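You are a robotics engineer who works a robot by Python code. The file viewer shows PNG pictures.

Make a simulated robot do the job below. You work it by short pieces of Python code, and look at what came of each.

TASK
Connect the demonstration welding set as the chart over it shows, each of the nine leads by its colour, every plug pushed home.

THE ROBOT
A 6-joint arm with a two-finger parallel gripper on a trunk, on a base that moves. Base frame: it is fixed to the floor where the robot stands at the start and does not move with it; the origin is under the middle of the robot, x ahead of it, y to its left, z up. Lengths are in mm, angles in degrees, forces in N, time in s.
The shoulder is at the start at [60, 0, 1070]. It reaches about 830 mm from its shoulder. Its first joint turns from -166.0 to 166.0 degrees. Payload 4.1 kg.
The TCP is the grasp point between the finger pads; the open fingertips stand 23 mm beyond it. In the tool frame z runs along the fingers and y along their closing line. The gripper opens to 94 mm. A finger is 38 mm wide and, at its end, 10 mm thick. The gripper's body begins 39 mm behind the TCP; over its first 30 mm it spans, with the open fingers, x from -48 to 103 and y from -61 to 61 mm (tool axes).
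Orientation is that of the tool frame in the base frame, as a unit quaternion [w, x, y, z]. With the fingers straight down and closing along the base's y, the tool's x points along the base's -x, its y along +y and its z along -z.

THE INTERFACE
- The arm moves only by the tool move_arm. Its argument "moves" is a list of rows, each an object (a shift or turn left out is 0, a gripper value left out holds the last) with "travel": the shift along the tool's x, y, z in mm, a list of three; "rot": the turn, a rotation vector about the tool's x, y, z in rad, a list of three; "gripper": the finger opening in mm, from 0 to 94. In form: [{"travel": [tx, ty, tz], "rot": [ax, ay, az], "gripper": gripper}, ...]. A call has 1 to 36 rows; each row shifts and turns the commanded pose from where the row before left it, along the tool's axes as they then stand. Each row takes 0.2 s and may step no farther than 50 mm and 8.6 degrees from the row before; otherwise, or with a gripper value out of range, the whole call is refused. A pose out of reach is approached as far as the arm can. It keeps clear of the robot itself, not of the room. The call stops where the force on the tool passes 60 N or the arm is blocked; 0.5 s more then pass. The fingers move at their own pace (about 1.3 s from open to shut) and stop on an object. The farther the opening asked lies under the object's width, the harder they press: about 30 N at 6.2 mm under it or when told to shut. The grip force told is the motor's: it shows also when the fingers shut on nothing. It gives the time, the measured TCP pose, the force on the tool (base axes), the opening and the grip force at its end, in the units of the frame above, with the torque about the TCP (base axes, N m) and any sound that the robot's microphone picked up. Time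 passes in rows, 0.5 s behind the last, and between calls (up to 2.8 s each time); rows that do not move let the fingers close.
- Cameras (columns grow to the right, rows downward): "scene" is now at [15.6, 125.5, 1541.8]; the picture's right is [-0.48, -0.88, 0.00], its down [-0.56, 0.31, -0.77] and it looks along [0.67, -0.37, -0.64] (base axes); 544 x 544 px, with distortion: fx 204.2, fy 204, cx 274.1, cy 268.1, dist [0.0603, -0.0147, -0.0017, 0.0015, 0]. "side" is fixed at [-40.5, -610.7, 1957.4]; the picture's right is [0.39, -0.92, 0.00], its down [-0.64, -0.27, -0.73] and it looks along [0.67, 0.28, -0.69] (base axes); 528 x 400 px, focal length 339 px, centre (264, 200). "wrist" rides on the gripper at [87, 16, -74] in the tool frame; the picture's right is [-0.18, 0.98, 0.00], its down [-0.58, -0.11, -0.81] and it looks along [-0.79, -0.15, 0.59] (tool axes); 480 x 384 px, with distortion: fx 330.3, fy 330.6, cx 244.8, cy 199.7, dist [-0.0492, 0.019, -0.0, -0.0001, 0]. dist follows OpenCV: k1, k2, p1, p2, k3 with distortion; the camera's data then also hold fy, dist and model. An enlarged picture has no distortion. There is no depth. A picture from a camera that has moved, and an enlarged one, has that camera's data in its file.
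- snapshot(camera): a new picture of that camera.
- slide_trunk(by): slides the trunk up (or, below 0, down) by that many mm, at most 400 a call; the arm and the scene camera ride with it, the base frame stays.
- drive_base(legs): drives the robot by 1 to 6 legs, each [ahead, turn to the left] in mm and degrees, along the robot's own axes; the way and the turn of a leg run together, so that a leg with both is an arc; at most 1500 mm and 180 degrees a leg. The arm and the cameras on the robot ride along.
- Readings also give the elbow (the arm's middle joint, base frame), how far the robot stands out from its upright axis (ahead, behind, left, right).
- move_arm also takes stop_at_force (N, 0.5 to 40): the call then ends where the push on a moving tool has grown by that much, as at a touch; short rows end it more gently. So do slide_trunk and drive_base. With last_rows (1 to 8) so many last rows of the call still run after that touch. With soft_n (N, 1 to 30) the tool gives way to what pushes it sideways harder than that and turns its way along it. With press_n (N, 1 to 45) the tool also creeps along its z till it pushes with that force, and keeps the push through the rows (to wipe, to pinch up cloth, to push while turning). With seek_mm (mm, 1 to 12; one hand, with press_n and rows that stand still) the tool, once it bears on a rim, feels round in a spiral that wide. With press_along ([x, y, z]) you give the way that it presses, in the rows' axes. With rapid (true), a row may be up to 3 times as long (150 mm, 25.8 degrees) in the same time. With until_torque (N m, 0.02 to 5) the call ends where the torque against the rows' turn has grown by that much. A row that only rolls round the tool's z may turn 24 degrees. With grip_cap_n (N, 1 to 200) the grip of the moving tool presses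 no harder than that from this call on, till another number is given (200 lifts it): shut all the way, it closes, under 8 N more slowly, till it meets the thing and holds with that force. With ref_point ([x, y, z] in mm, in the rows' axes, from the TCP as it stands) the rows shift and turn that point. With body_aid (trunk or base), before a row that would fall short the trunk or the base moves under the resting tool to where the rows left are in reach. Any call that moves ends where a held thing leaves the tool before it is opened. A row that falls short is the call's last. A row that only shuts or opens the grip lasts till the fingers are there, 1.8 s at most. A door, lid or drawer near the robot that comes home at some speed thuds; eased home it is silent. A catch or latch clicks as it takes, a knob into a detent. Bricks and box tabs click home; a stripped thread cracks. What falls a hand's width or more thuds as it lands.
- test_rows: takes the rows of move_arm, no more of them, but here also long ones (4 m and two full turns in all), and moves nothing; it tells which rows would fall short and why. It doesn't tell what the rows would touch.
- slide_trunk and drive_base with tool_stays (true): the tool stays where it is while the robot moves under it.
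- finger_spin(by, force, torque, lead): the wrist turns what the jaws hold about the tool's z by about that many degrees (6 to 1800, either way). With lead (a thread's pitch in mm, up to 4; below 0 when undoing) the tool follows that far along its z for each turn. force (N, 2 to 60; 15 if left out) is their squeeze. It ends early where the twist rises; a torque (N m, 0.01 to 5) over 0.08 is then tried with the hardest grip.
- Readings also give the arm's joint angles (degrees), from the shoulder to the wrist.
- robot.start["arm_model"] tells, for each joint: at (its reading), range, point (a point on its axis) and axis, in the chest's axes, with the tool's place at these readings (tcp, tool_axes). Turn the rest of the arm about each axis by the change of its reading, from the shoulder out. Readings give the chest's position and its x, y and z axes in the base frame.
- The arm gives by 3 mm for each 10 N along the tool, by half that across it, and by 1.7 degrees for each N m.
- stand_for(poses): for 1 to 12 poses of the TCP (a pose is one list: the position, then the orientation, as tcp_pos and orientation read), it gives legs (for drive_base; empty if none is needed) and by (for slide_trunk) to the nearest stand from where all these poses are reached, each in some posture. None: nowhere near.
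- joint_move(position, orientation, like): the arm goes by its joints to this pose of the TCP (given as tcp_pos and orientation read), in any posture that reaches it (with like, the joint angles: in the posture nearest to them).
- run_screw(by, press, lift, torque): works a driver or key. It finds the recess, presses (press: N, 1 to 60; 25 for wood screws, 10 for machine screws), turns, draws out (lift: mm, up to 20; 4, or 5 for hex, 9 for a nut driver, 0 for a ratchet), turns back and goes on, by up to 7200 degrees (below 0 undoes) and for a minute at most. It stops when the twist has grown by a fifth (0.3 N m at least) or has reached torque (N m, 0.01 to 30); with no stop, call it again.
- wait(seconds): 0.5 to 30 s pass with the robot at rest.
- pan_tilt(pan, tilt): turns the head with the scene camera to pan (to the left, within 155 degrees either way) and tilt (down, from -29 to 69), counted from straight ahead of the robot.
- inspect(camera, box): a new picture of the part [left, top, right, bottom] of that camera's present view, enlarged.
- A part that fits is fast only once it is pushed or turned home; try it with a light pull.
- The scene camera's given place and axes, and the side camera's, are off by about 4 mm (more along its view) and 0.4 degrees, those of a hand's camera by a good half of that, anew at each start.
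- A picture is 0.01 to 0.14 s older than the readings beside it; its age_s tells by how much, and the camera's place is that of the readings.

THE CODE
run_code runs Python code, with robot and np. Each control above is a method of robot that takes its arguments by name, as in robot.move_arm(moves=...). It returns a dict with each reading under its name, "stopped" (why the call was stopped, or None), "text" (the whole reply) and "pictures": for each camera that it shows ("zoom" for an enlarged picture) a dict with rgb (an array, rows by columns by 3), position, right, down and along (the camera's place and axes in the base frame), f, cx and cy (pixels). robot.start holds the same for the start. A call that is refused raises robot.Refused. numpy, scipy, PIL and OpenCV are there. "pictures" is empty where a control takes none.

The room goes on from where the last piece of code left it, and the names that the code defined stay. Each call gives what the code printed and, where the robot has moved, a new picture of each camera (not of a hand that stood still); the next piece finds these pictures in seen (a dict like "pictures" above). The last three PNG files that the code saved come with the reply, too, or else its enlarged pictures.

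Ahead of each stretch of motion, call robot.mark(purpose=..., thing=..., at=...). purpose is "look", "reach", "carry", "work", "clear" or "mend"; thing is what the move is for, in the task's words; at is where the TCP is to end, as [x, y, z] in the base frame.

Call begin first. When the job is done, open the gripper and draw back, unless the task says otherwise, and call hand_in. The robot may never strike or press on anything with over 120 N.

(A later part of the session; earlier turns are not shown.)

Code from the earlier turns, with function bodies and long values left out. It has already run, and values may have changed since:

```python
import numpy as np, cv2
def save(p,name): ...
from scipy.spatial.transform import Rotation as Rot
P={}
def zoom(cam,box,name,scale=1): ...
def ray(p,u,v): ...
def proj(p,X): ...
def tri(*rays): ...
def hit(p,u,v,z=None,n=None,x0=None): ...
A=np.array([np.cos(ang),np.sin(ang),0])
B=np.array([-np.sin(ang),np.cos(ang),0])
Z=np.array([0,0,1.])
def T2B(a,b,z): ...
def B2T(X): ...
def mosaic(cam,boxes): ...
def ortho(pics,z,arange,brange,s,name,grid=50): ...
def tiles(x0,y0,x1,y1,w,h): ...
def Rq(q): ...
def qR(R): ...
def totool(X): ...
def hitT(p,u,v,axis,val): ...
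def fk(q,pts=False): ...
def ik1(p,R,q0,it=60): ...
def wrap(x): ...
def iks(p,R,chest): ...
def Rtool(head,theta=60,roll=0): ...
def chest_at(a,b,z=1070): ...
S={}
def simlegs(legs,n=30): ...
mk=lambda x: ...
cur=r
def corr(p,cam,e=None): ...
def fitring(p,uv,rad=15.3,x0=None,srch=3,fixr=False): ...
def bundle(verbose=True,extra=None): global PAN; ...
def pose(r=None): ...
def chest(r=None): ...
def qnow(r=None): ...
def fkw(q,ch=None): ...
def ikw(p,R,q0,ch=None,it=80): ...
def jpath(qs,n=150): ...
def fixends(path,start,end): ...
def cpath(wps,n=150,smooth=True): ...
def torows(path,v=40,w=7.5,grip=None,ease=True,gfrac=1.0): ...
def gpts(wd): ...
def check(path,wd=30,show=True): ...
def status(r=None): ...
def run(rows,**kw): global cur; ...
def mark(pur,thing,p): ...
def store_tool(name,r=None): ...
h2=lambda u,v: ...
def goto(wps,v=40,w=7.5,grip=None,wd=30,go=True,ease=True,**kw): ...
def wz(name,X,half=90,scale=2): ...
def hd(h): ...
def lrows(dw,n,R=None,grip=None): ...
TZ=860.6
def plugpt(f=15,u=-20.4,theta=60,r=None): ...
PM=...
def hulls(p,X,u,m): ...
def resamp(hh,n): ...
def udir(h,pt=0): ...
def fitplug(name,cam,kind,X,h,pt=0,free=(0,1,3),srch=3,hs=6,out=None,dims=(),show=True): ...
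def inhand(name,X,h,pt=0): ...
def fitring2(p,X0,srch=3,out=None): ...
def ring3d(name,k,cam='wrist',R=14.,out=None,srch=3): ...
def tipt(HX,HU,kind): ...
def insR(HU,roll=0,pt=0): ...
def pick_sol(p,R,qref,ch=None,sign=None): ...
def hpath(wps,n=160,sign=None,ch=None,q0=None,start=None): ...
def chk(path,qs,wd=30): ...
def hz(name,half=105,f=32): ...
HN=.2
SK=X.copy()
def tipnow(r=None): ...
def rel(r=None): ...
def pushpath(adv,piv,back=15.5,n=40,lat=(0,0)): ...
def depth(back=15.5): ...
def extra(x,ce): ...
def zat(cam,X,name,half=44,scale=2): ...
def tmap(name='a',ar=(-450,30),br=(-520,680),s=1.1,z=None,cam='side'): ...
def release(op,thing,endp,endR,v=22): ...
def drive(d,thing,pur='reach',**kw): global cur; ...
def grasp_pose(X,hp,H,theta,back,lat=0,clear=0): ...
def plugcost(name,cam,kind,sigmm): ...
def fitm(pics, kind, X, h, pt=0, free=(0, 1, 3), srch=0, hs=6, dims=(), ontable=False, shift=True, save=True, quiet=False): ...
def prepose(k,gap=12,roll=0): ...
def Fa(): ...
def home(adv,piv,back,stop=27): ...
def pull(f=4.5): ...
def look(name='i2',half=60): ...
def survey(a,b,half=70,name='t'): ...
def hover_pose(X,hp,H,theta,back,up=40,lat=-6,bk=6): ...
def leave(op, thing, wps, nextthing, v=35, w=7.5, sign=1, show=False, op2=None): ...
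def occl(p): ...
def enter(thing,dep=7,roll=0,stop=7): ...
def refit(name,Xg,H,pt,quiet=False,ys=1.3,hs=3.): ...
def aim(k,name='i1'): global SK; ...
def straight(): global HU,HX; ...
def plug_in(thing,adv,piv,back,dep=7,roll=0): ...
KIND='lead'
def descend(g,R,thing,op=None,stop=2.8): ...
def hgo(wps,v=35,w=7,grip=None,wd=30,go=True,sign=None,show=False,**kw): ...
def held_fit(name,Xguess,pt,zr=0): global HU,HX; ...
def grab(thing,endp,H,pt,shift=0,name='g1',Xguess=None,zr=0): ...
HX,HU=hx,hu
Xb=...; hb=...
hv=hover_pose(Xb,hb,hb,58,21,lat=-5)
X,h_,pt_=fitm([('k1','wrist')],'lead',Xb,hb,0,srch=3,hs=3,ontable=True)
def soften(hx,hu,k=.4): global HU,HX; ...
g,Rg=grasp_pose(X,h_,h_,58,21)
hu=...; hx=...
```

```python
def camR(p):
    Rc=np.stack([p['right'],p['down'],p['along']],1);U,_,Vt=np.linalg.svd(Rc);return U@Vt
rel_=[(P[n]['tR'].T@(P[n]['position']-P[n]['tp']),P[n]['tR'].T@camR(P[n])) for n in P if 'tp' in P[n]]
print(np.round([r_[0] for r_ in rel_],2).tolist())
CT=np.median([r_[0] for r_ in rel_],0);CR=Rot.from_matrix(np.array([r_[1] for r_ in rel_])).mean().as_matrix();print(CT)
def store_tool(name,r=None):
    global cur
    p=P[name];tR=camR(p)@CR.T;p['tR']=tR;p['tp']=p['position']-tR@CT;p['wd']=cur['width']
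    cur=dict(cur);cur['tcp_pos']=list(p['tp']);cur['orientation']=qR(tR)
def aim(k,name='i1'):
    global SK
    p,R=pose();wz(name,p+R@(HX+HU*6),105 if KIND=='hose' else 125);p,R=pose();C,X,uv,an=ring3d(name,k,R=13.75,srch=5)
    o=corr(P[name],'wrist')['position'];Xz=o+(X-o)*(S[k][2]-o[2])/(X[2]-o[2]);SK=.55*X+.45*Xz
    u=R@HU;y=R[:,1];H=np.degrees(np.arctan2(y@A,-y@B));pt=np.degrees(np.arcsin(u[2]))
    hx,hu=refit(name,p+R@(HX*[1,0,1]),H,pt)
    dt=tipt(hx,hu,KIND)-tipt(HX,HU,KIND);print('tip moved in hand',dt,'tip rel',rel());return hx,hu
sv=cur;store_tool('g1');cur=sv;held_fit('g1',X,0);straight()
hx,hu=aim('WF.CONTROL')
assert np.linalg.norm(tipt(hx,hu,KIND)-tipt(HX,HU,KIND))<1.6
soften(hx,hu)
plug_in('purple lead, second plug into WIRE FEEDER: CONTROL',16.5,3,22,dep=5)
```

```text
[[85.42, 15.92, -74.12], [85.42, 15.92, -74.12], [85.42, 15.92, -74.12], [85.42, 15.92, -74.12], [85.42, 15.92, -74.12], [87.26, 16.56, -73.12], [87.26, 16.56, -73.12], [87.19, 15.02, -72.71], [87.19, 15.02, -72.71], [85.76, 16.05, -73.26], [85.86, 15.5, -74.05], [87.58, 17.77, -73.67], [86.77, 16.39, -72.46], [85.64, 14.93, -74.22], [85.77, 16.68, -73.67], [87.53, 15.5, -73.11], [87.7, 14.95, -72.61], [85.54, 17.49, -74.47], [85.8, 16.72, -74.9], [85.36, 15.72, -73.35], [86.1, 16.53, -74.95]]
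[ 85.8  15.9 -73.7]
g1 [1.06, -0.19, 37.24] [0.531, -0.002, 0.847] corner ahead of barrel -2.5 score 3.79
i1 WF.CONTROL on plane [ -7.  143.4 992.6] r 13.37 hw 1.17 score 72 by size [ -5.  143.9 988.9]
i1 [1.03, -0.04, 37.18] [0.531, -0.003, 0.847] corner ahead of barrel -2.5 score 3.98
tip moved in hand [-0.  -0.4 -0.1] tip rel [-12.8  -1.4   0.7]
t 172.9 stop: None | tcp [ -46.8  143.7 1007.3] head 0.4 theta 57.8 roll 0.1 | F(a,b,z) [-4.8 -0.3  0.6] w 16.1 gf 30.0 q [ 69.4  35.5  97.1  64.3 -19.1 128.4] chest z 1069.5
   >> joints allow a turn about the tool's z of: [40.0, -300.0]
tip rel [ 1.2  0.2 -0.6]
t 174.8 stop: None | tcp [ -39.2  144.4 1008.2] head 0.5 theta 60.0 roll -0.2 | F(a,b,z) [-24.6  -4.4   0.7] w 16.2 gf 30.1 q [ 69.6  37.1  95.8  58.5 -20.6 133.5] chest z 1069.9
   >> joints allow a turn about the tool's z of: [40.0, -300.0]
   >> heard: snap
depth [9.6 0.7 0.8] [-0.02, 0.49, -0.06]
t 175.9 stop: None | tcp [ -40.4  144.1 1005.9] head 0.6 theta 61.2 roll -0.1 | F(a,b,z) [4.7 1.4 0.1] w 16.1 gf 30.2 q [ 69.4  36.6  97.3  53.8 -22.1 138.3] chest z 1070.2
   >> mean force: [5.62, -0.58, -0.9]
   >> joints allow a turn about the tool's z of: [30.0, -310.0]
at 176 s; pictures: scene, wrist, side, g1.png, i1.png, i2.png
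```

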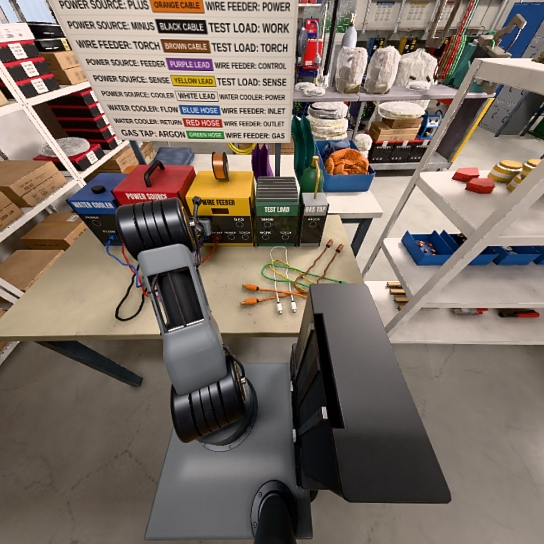

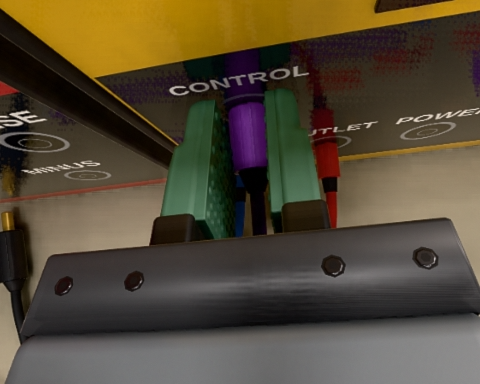

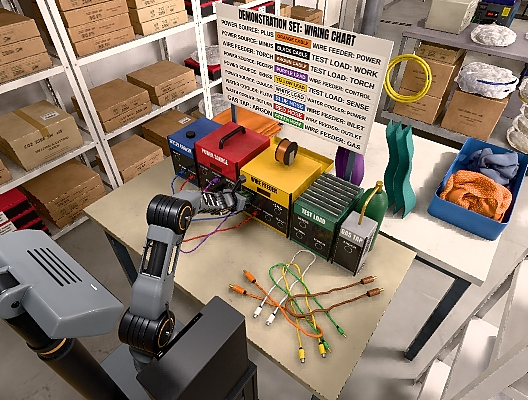

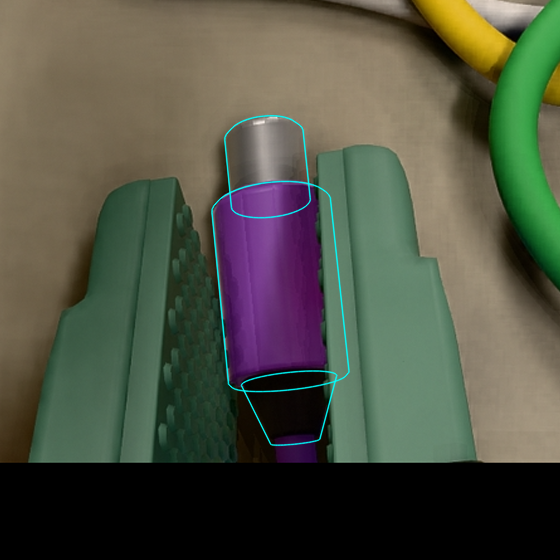

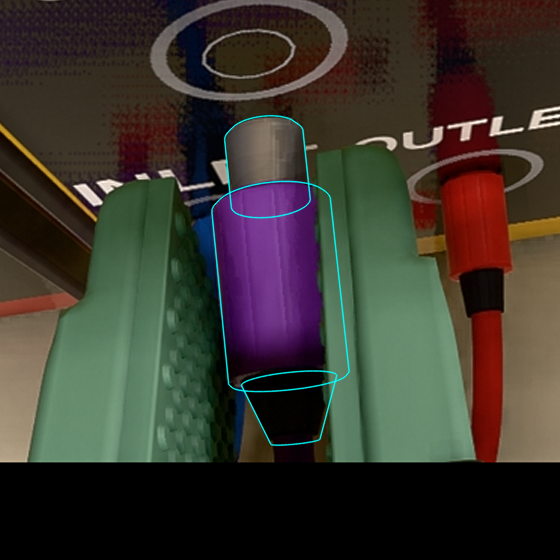

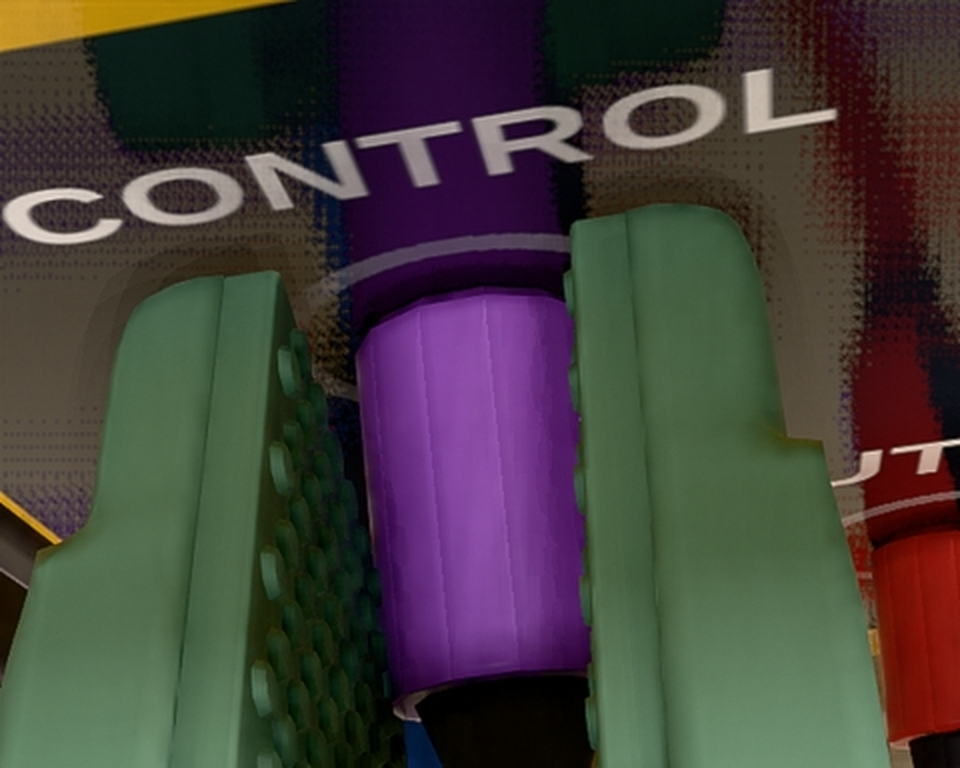

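```python
CT=np.array([85.42,15.92,-74.12])
release(34,'purple lead, second plug',T2B(-85,170,1085),Rtool(0,57))
drive(110,'black cable, first plug')
KIND='cable';survey(-60,400,70);_=tmap()
Xb,hb,pb_=fitm([('t1','side')],'cable',T2B(-28,384,TZ+12),5,0,free=(0,1,3),srch=3,hs=3,ontable=True,dims=('r','L','pr','pl'))
```

```text
t 179.2 stop: None | tcp [ -89.8  170.  1085.4] head 0.2 theta 57.0 roll -0.0 | F(a,b,z) [ 0.   0.3 -1.1] w 34.2 gf 0.1 q [ 64.3  23.3 101.   93.6 -21.5 100.8] chest z 1069.7
   >> joints allow a turn about the tool's z of: [70.0, -270.0]
t 180.8 stop: None | tcp [ -89.2  277.7 1085.7] head -0.1 theta 56.7 roll 0.1 | F(a,b,z) [-0.7 -0.3 -0.3] w 34.2 gf 0.1 q [ 64.3  23.4 100.8  95.  -21.6  99.7] chest z 1069.8
base [-647.    19.5 1069.8] [247.0, -103.1, 75.3]
t1 barrel front [-39.2 377.9 873.4] head 8.3 pitch 0.0 score 4.30 {'r': 12.76, 'L': 41.68, 'pr': 2.66, 'pl': 25.47} []
at 181 s; pictures: scene, wrist, side, survey_t.png, a.png, fit_t1.png
```

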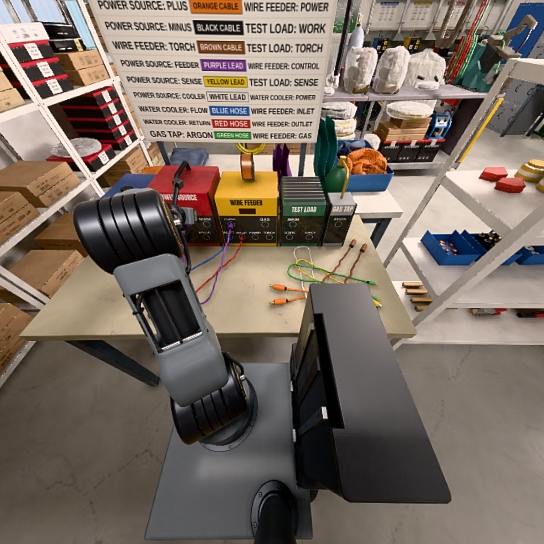

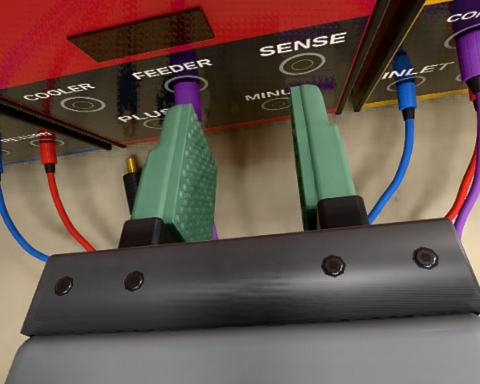

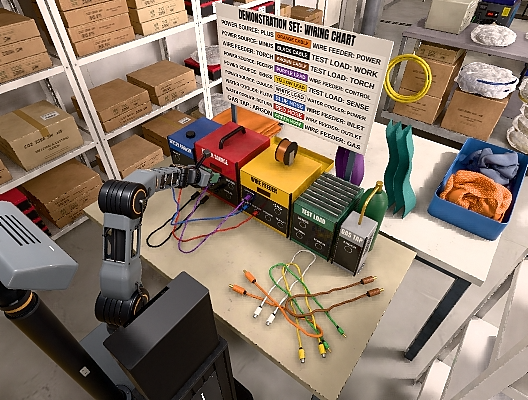

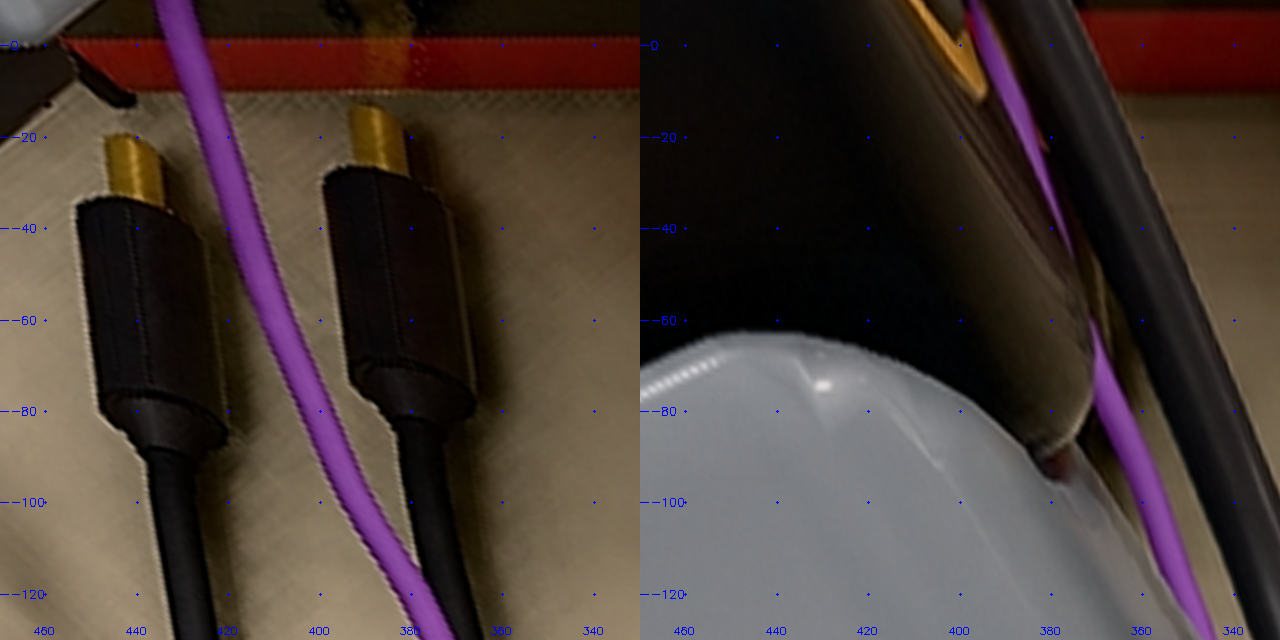

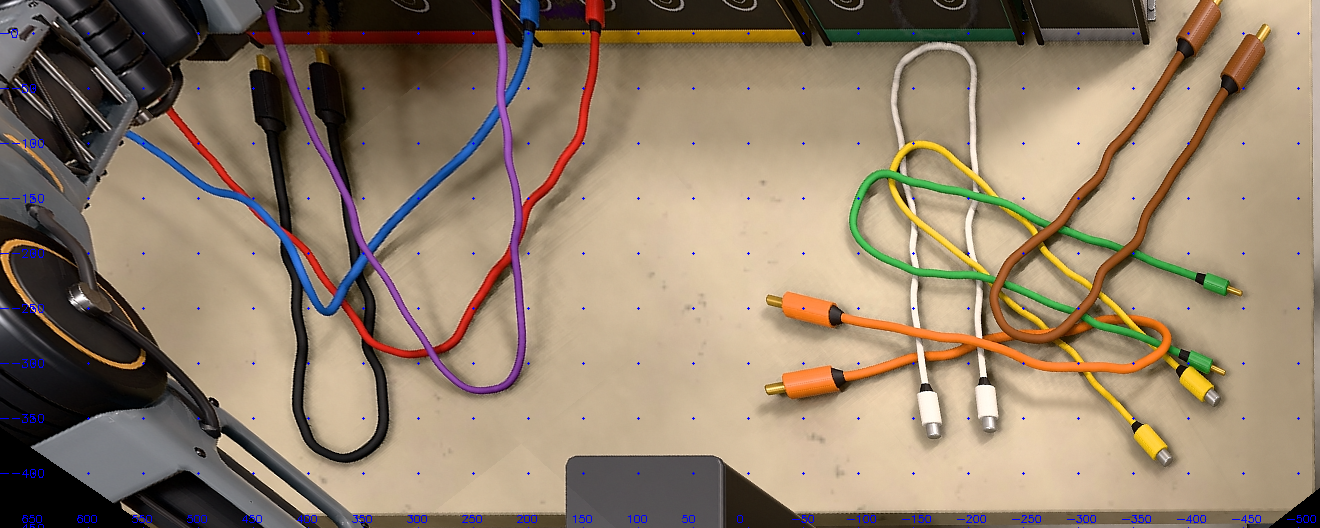

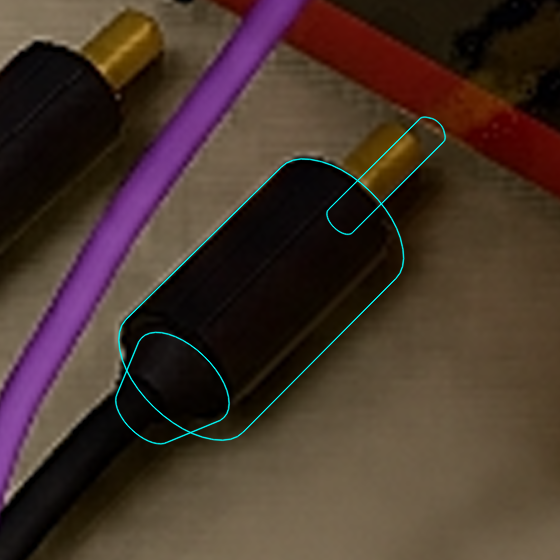

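```python
survey(-285,-55,75,'u')
PM['cable'].update(r=11,L=42,pr=4.5,pl=17,cl=9,c0=8.5,c1=5)
Xo,ho,po=fitm([('u1','side'),('u2','scene')],'cable',T2B(-322,-36,TZ+11),98,0,free=(0,1,3,4),srch=3,hs=3,ontable=True,dims=('r','L','pr','pl'))
Xb,hb,pb_=fitm([('t1','side')],'cable',T2B(-35,381,TZ+11),5,0,free=(0,1,3),srch=1.5,hs=3,ontable=True)
```

```text
u1 barrel front [-323.3  -38.3  873.4] head 101.0 pitch 2.5 score 10.92 {'r': 10.92, 'L': 42.43, 'pr': 4.45, 'pl': 17.69} [ 1.7 -0.3]
t1 barrel front [-36.5 381.9 871.6] head 8.3 pitch 0.0 score 4.43 {} []
at 181 s; pictures: survey_u.png, fit_u1.png, fit_t1.png
```

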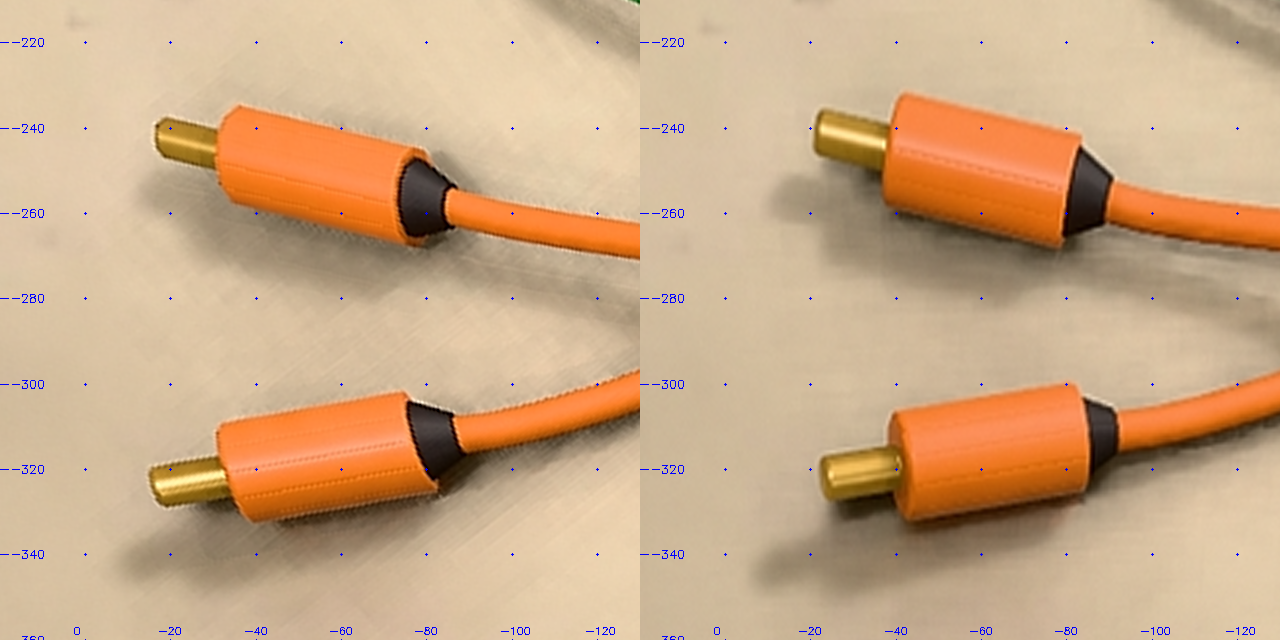

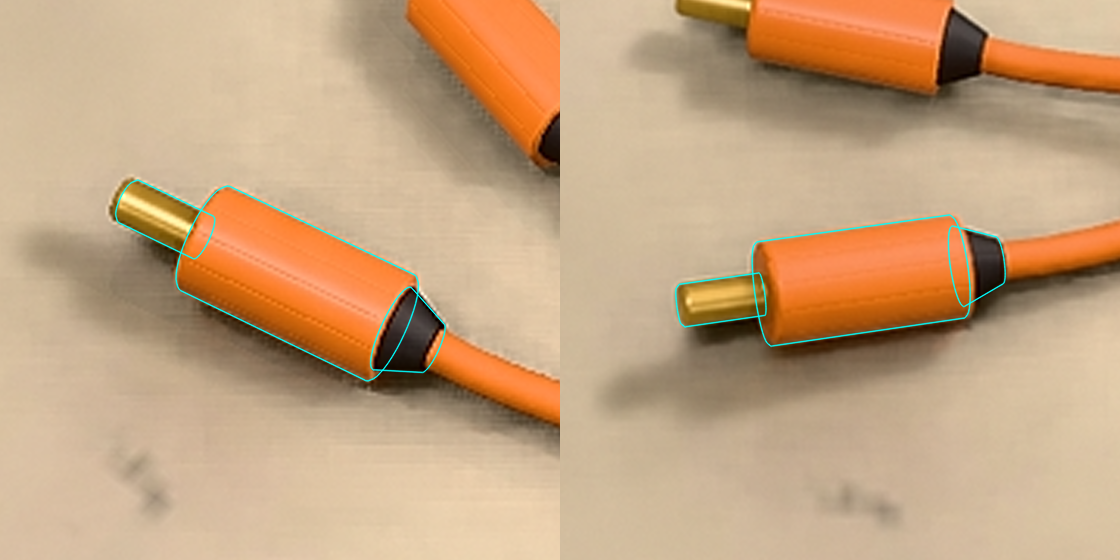

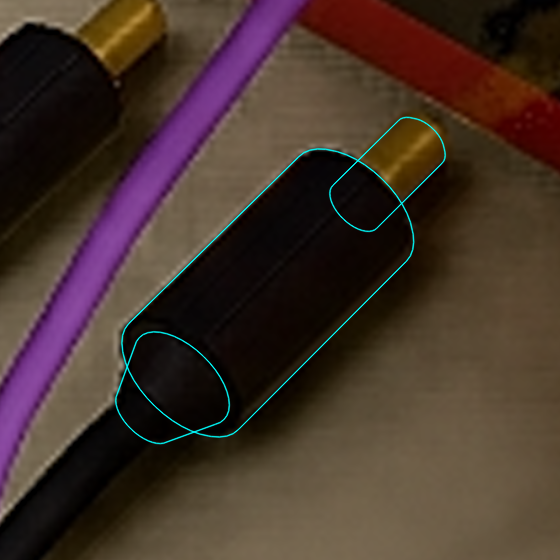

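```python
PM['cable'].update(r=11,L=43,pr=4.5,pl=18)
hv=hover_pose(Xb,7,1,55,27,lat=-1,bk=3);print(iks(*hv,chest()))
mark('reach','black cable, first plug',hv[0])
hgo([(T2B(-82,365,1062),None),(hv[0]+Z*70,hv[1]),hv],v=26,w=5,wd=34,sign=1)
wz('k1',Xb-hd(hb)*14,115);X,h_,pt_=fitm([('k1','wrist')],'cable',Xb,7,0,srch=3,hs=3,ontable=True)
```

```text
[array([  55.6,   49. ,   86.9, -101.4,   27.6,  -56.3]), array([ 55.6,  49. ,  86.9,  78.6, -27.6, 123.7])]
panel gap f/b, table gap f/b [36.5 56.5 39.4 58.7] limit margin 46.0 j1 max 64 end q [ 55.6  49.   86.9  78.6 -27.6 123.7]
t 183.4 stop: None | tcp [-74.  378.9 927.9] head 1.1 theta 55.3 roll -0.2 | F(a,b,z) [0.1 0.1 0.4] w 34.2 gf 0.1 q [ 55.5  49.3  86.7  78.4 -27.8 123.7] chest z 1069.8
   >> joints allow a turn about the tool's z of: [50.0, -290.0]
k1 barrel front [-36.1 381.4 871.6] head 8.4 pitch 0.0 score 4.62 {} []
at 183 s; pictures: scene, wrist, side, fit_k1.png
```

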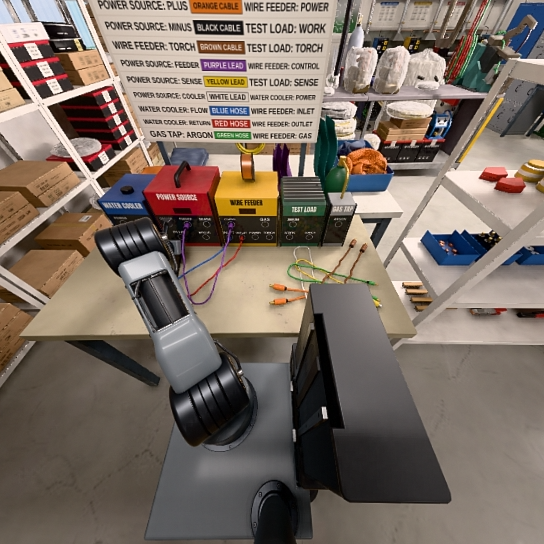

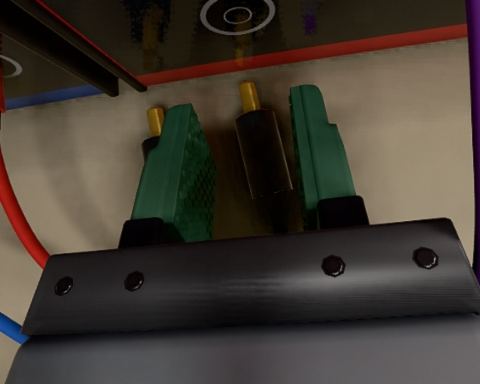

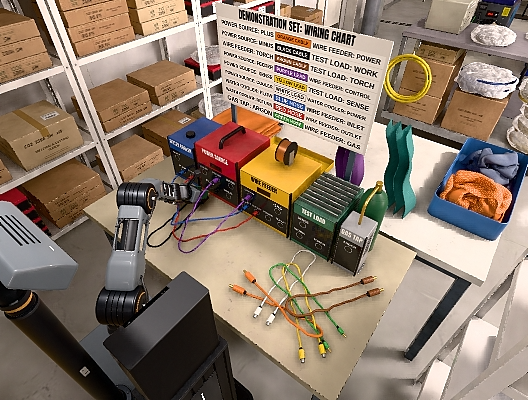

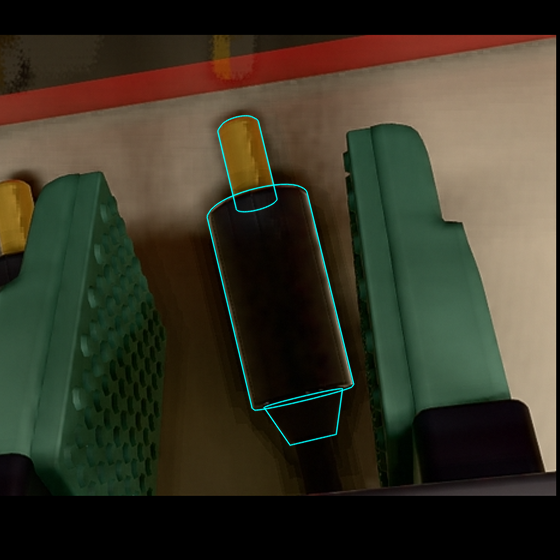

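```python
g,Rg=grasp_pose(X,h_,3,55,27)
if descend(g,Rg,'black cable, first plug'):
    grab('black cable, first plug to POWER SOURCE: MINUS',T2B(-70,270,940),3,0,Xguess=X)
    assert 19<cur['width']<23
    straight();pre=prepose('PS.MINUS',roll=8);print(iks(*pre,chest()),B2T(pre[0]));p,R=pose()
    hgo([(p+Z*50-A*8+B*2,Rtool(1,55)),(T2B(-100,372,1010),None),(T2B(-110,320,1050),None),(T2B(-100,268,1010),None),(pre[0]-hd(HN)*10+Z*22,pre[1]),pre],v=22,w=5,wd=22,sign=1)
    hx,hu=aim('PS.MINUS');zoom('side',[130,150,290,272],'c',2)
```

```text
t 186.6 stop: stopped in row 13: the force on the tool changed by as much as was asked; the commanded pose now lies on the row's line, as far along as the tool got | tcp [-72.2 376.6 889.4] head 3.0 theta 55.0 roll 0.2 | F(a,b,z) [-1.1  1.1  0.3] w 34.2 gf 0.0 q [ 56.4  53.9  85.8  68.5 -26.8 132.9] chest z 1069.8
   >> joints allow a turn about the tool's z of: [40.0, -300.0]
   >> stopped in row 13: the force on the tool changed by as much as was asked; the commanded pose now lies on the row's line, as far along as the tool got
above aim by 0.6
t 187.7 stop: None | tcp [-72.1 376.4 889.5] head 3.0 theta 55.0 roll 0.2 | F(a,b,z) [-0.1 -0.9  0.3] w 20.9 gf 30.5 q [ 56.4  53.9  85.8  68.5 -26.8 132.9] chest z 1069.8
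   >> mean force: [0.18, -0.27, 0.79]
   >> joints allow a turn about the tool's z of: [40.0, -300.0]
g1 [5.5, 0.17, 37.77] [0.574, -0.011, 0.819] corner ahead of barrel -4.3 score 3.81
[array([  68.4,   40.8,  101.9, -141.2,   21.4,  -17.7]), array([ 68.4,  40.8, 101.9,  38.8, -21.4, 162.3])] [-71.6 267.3 936. ]
panel gap f/b, table gap f/b [31.8 52.1  0.4 19.8] limit margin 9.7 j1 max 68 end q [ 68.4  40.8 101.9  38.8 -21.4 162.3]
t 191.7 stop: None | tcp [-72.5 267.9 935.3] head -0.0 theta 55.1 roll 8.1 | F(a,b,z) [-0.3  0.6 -1.8] w 20.9 gf 30.4 q [ 68.3  40.7 102.1  38.8 -21.3 162.5] chest z 1069.8
   >> joints allow a turn about the tool's z of: [10.0, -330.0]
i1 PS.MINUS on plane [ -7.5 269.3 920.4] r 13.52 hw 1.26 score 73 by size [ -6.2 269.9 918.2]
i1 [5.6, 0.26, 37.86] [0.572, -0.02, 0.82] corner ahead of barrel -4.5 score 3.58
tip moved in hand [ 0.1 -0.4  0.1] tip rel [-13.    0.4   0. ]
at 192 s; pictures: scene, wrist, side, g1.png, i1.png, c.png
```

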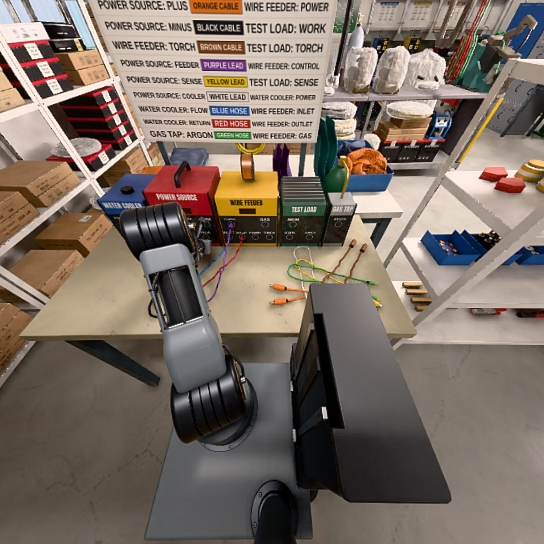

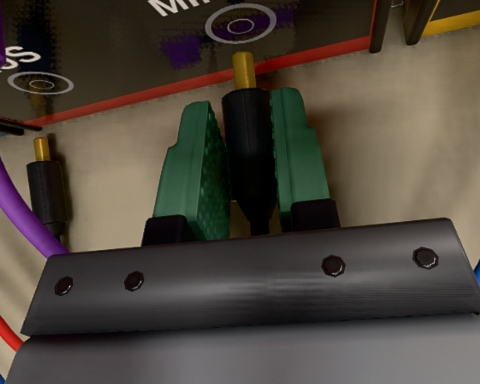

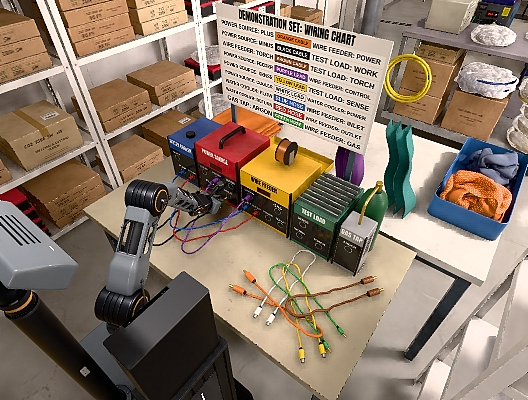

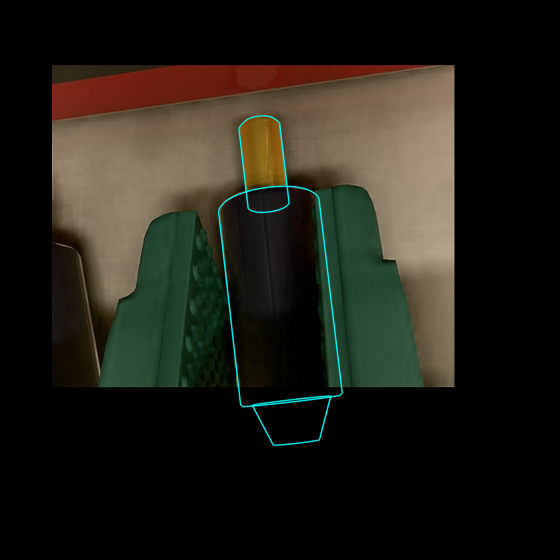

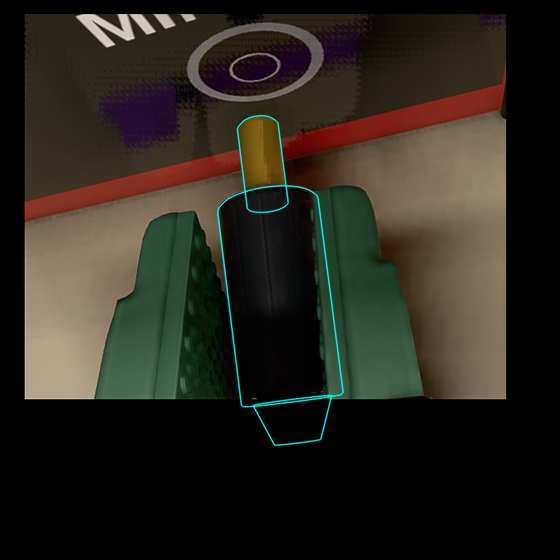

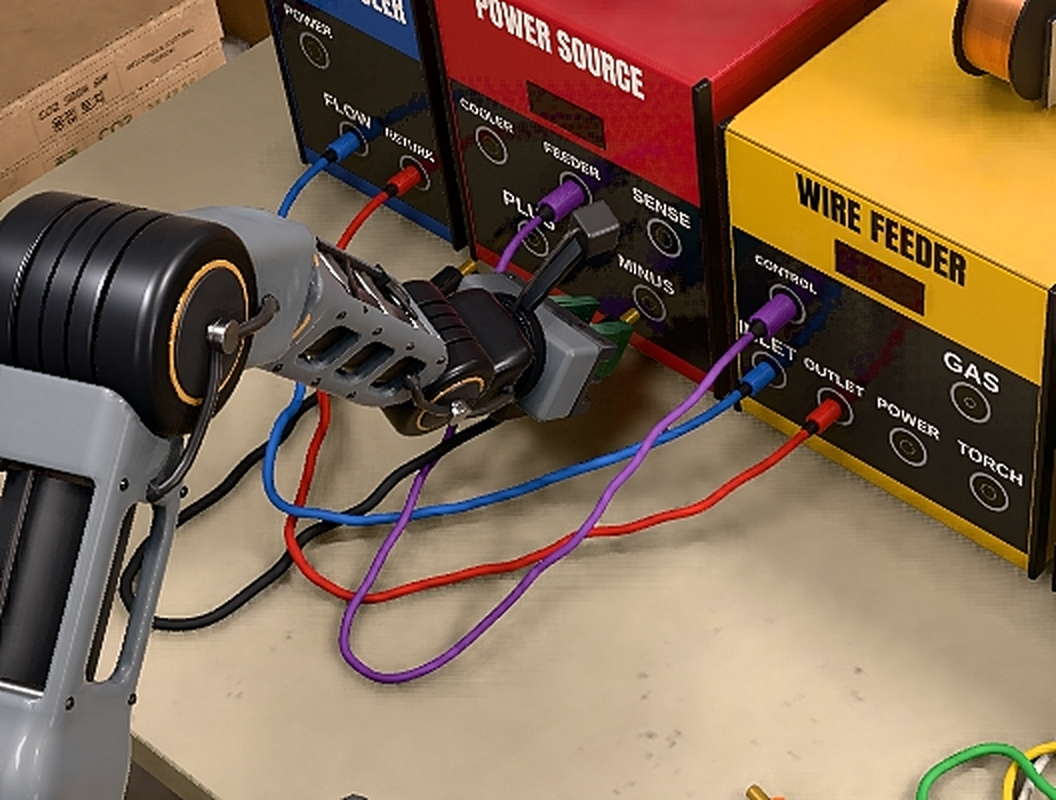

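```python
soften(hx,hu)
plug_in('black cable, first plug into POWER SOURCE: MINUS',20,0,30,dep=9,roll=8)
```

```text
t 194.1 stop: stopped in row 8: the force on the tool changed by as much as was asked; the commanded pose now lies on the row's line, as far along as the tool got | tcp [-53.5 268.5 935.7] head -0.3 theta 55.8 roll 7.6 | F(a,b,z) [-0.1 -1.2  0.7] w 20.9 gf 30.3 q [ 68.9  43.   97.8  42.2 -20.5 158.4] chest z 1069.8
   >> joints allow a turn about the tool's z of: [10.0, -330.0]
   >> stopped in row 8: the force on the tool changed by as much as was asked; the commanded pose now lies on the row's line, as far along as the tool got
tip rel [5.2 0.7 0.6]
at 194 s; pictures: scene, wrist, side, i2.png
```

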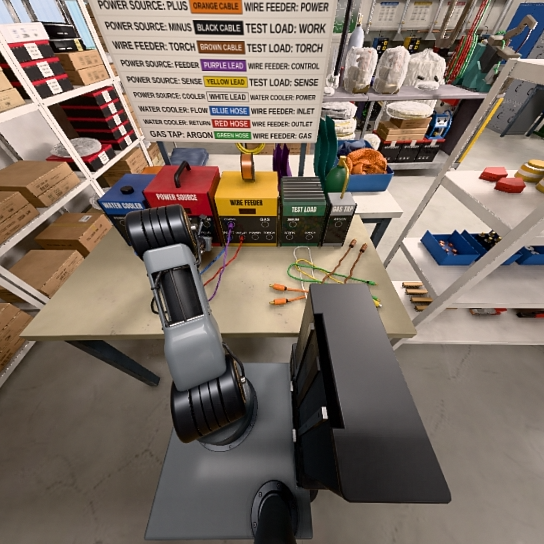

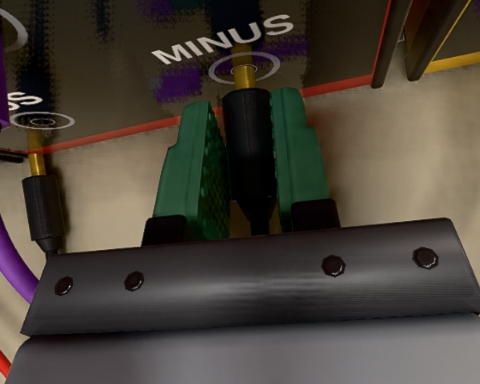

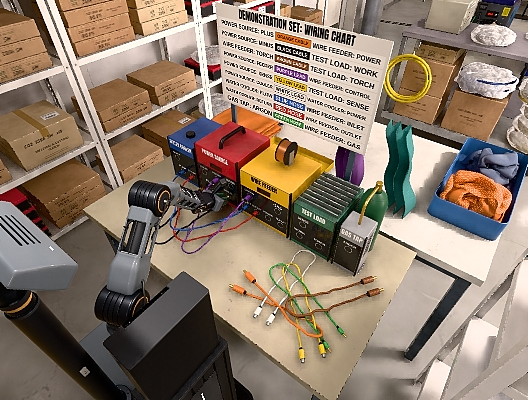

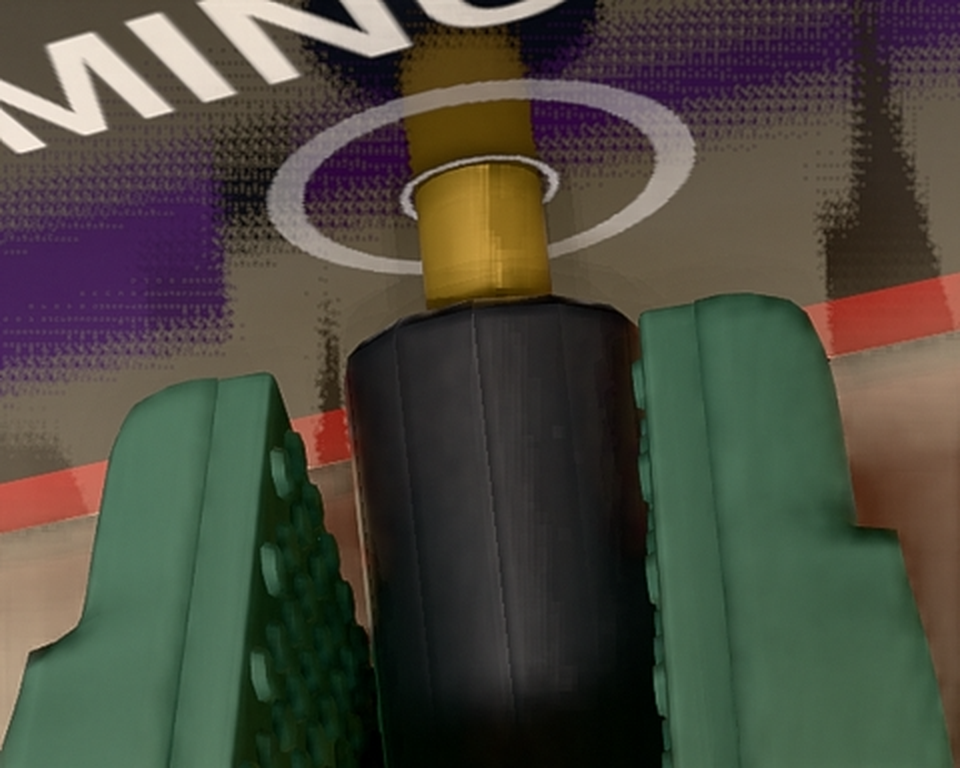

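```python
home(26,0,30,stop=36);look('i2',80)
if 'snap' in cur['text']: pull();look('i3',80)
```

```text
t 196.9 stop: None | tcp [-41.5 266.7 934.9] head -0.1 theta 54.2 roll 7.7 | F(a,b,z) [-28.8  -4.5   3.2] w 21.0 gf 30.1 q [ 69.8  45.   93.4  46.8 -16.7 152.9] chest z 1070.5
   >> joints allow a turn about the tool's z of: [20.0, -320.0]
   >> heard: snap
depth [16.7 -1.  -0.7] [0.02, 0.5, -0.03]
t 198.2 stop: None | tcp [-43.2 267.  933.9] head -0.2 theta 55.5 roll 8.0 | F(a,b,z) [ 4.7 -2.4  1.1] w 21.0 gf 29.8 q [ 69.5  44.6  94.9  42.9 -18.8 157.2] chest z 1070.5
   >> mean force: [3.42, -1.82, -0.02]
   >> joints allow a turn about the tool's z of: [10.0, -330.0]
at 198 s; pictures: scene, wrist, side, i2.png, i3.png
```

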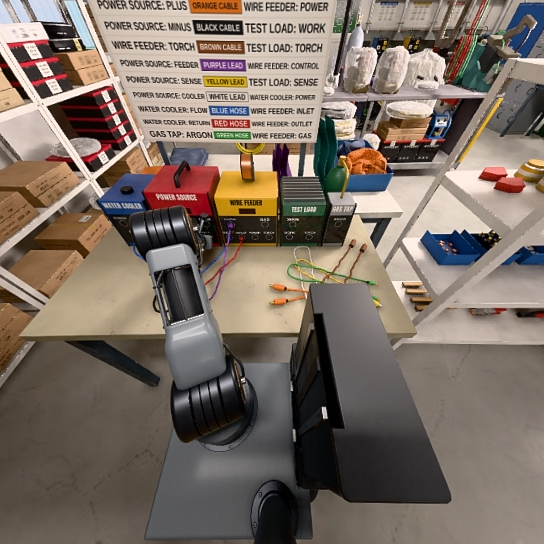

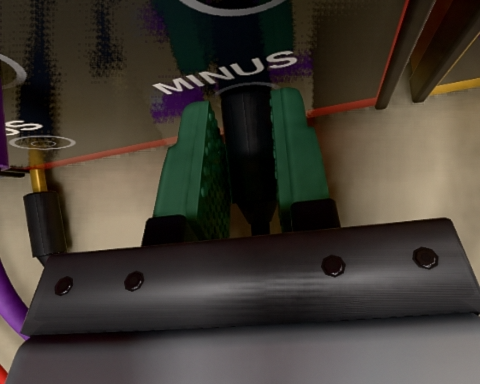

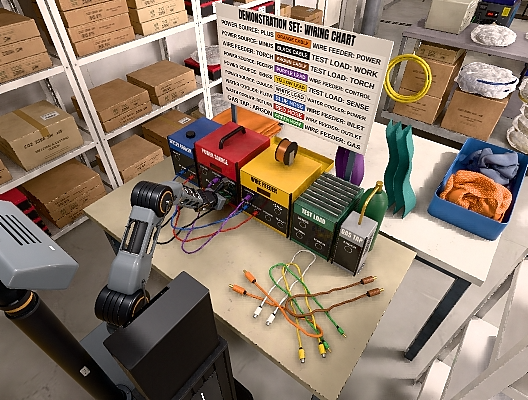

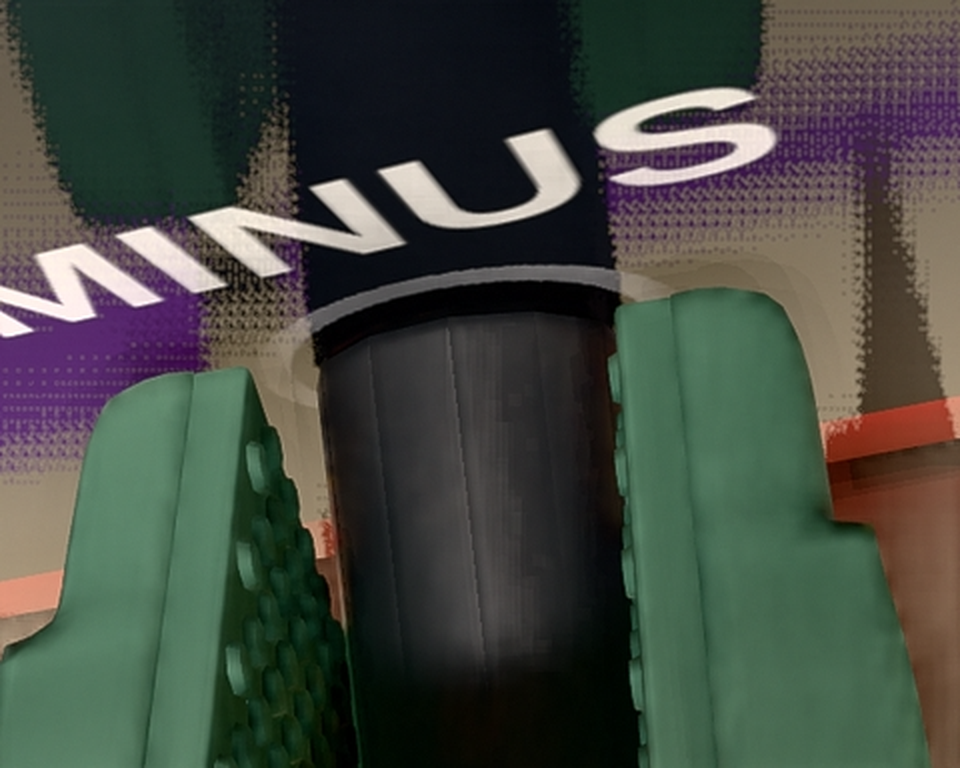

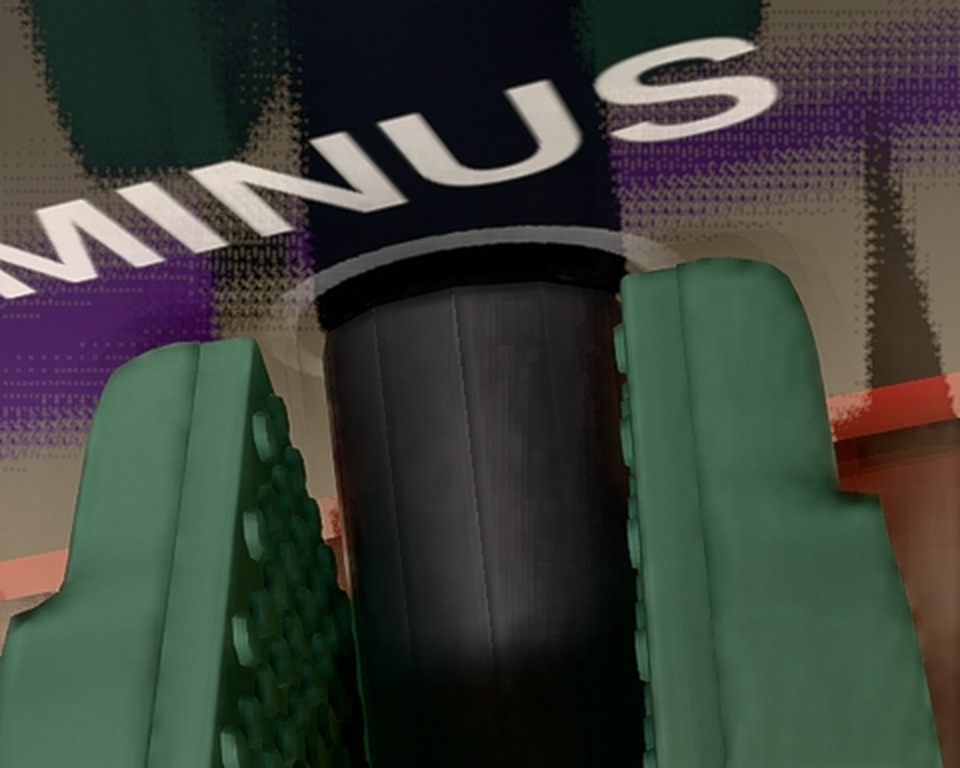

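```python
run(lrows(hd(HN)*13-B*.8,4)+lrows(hd(HN)*9,6),stop_at_force=40);print('depth',depth(30),cur['torque']);look('i2',80)
```

```text
t 200.4 stop: None | tcp [-37.3 266.8 934.3] head 0.3 theta 54.3 roll 7.8 | F(a,b,z) [-34.4  -1.6   0.4] w 21.0 gf 30.3 q [ 70.1  45.7  92.2  46.8 -15.9 152.4] chest z 1071.4
   >> joints allow a turn about the tool's z of: [20.0, -320.0]
depth [21.  -0.9 -1.3] [0.05, 0.47, 0.1]
at 200 s; pictures: scene, wrist, side, i2.png
```

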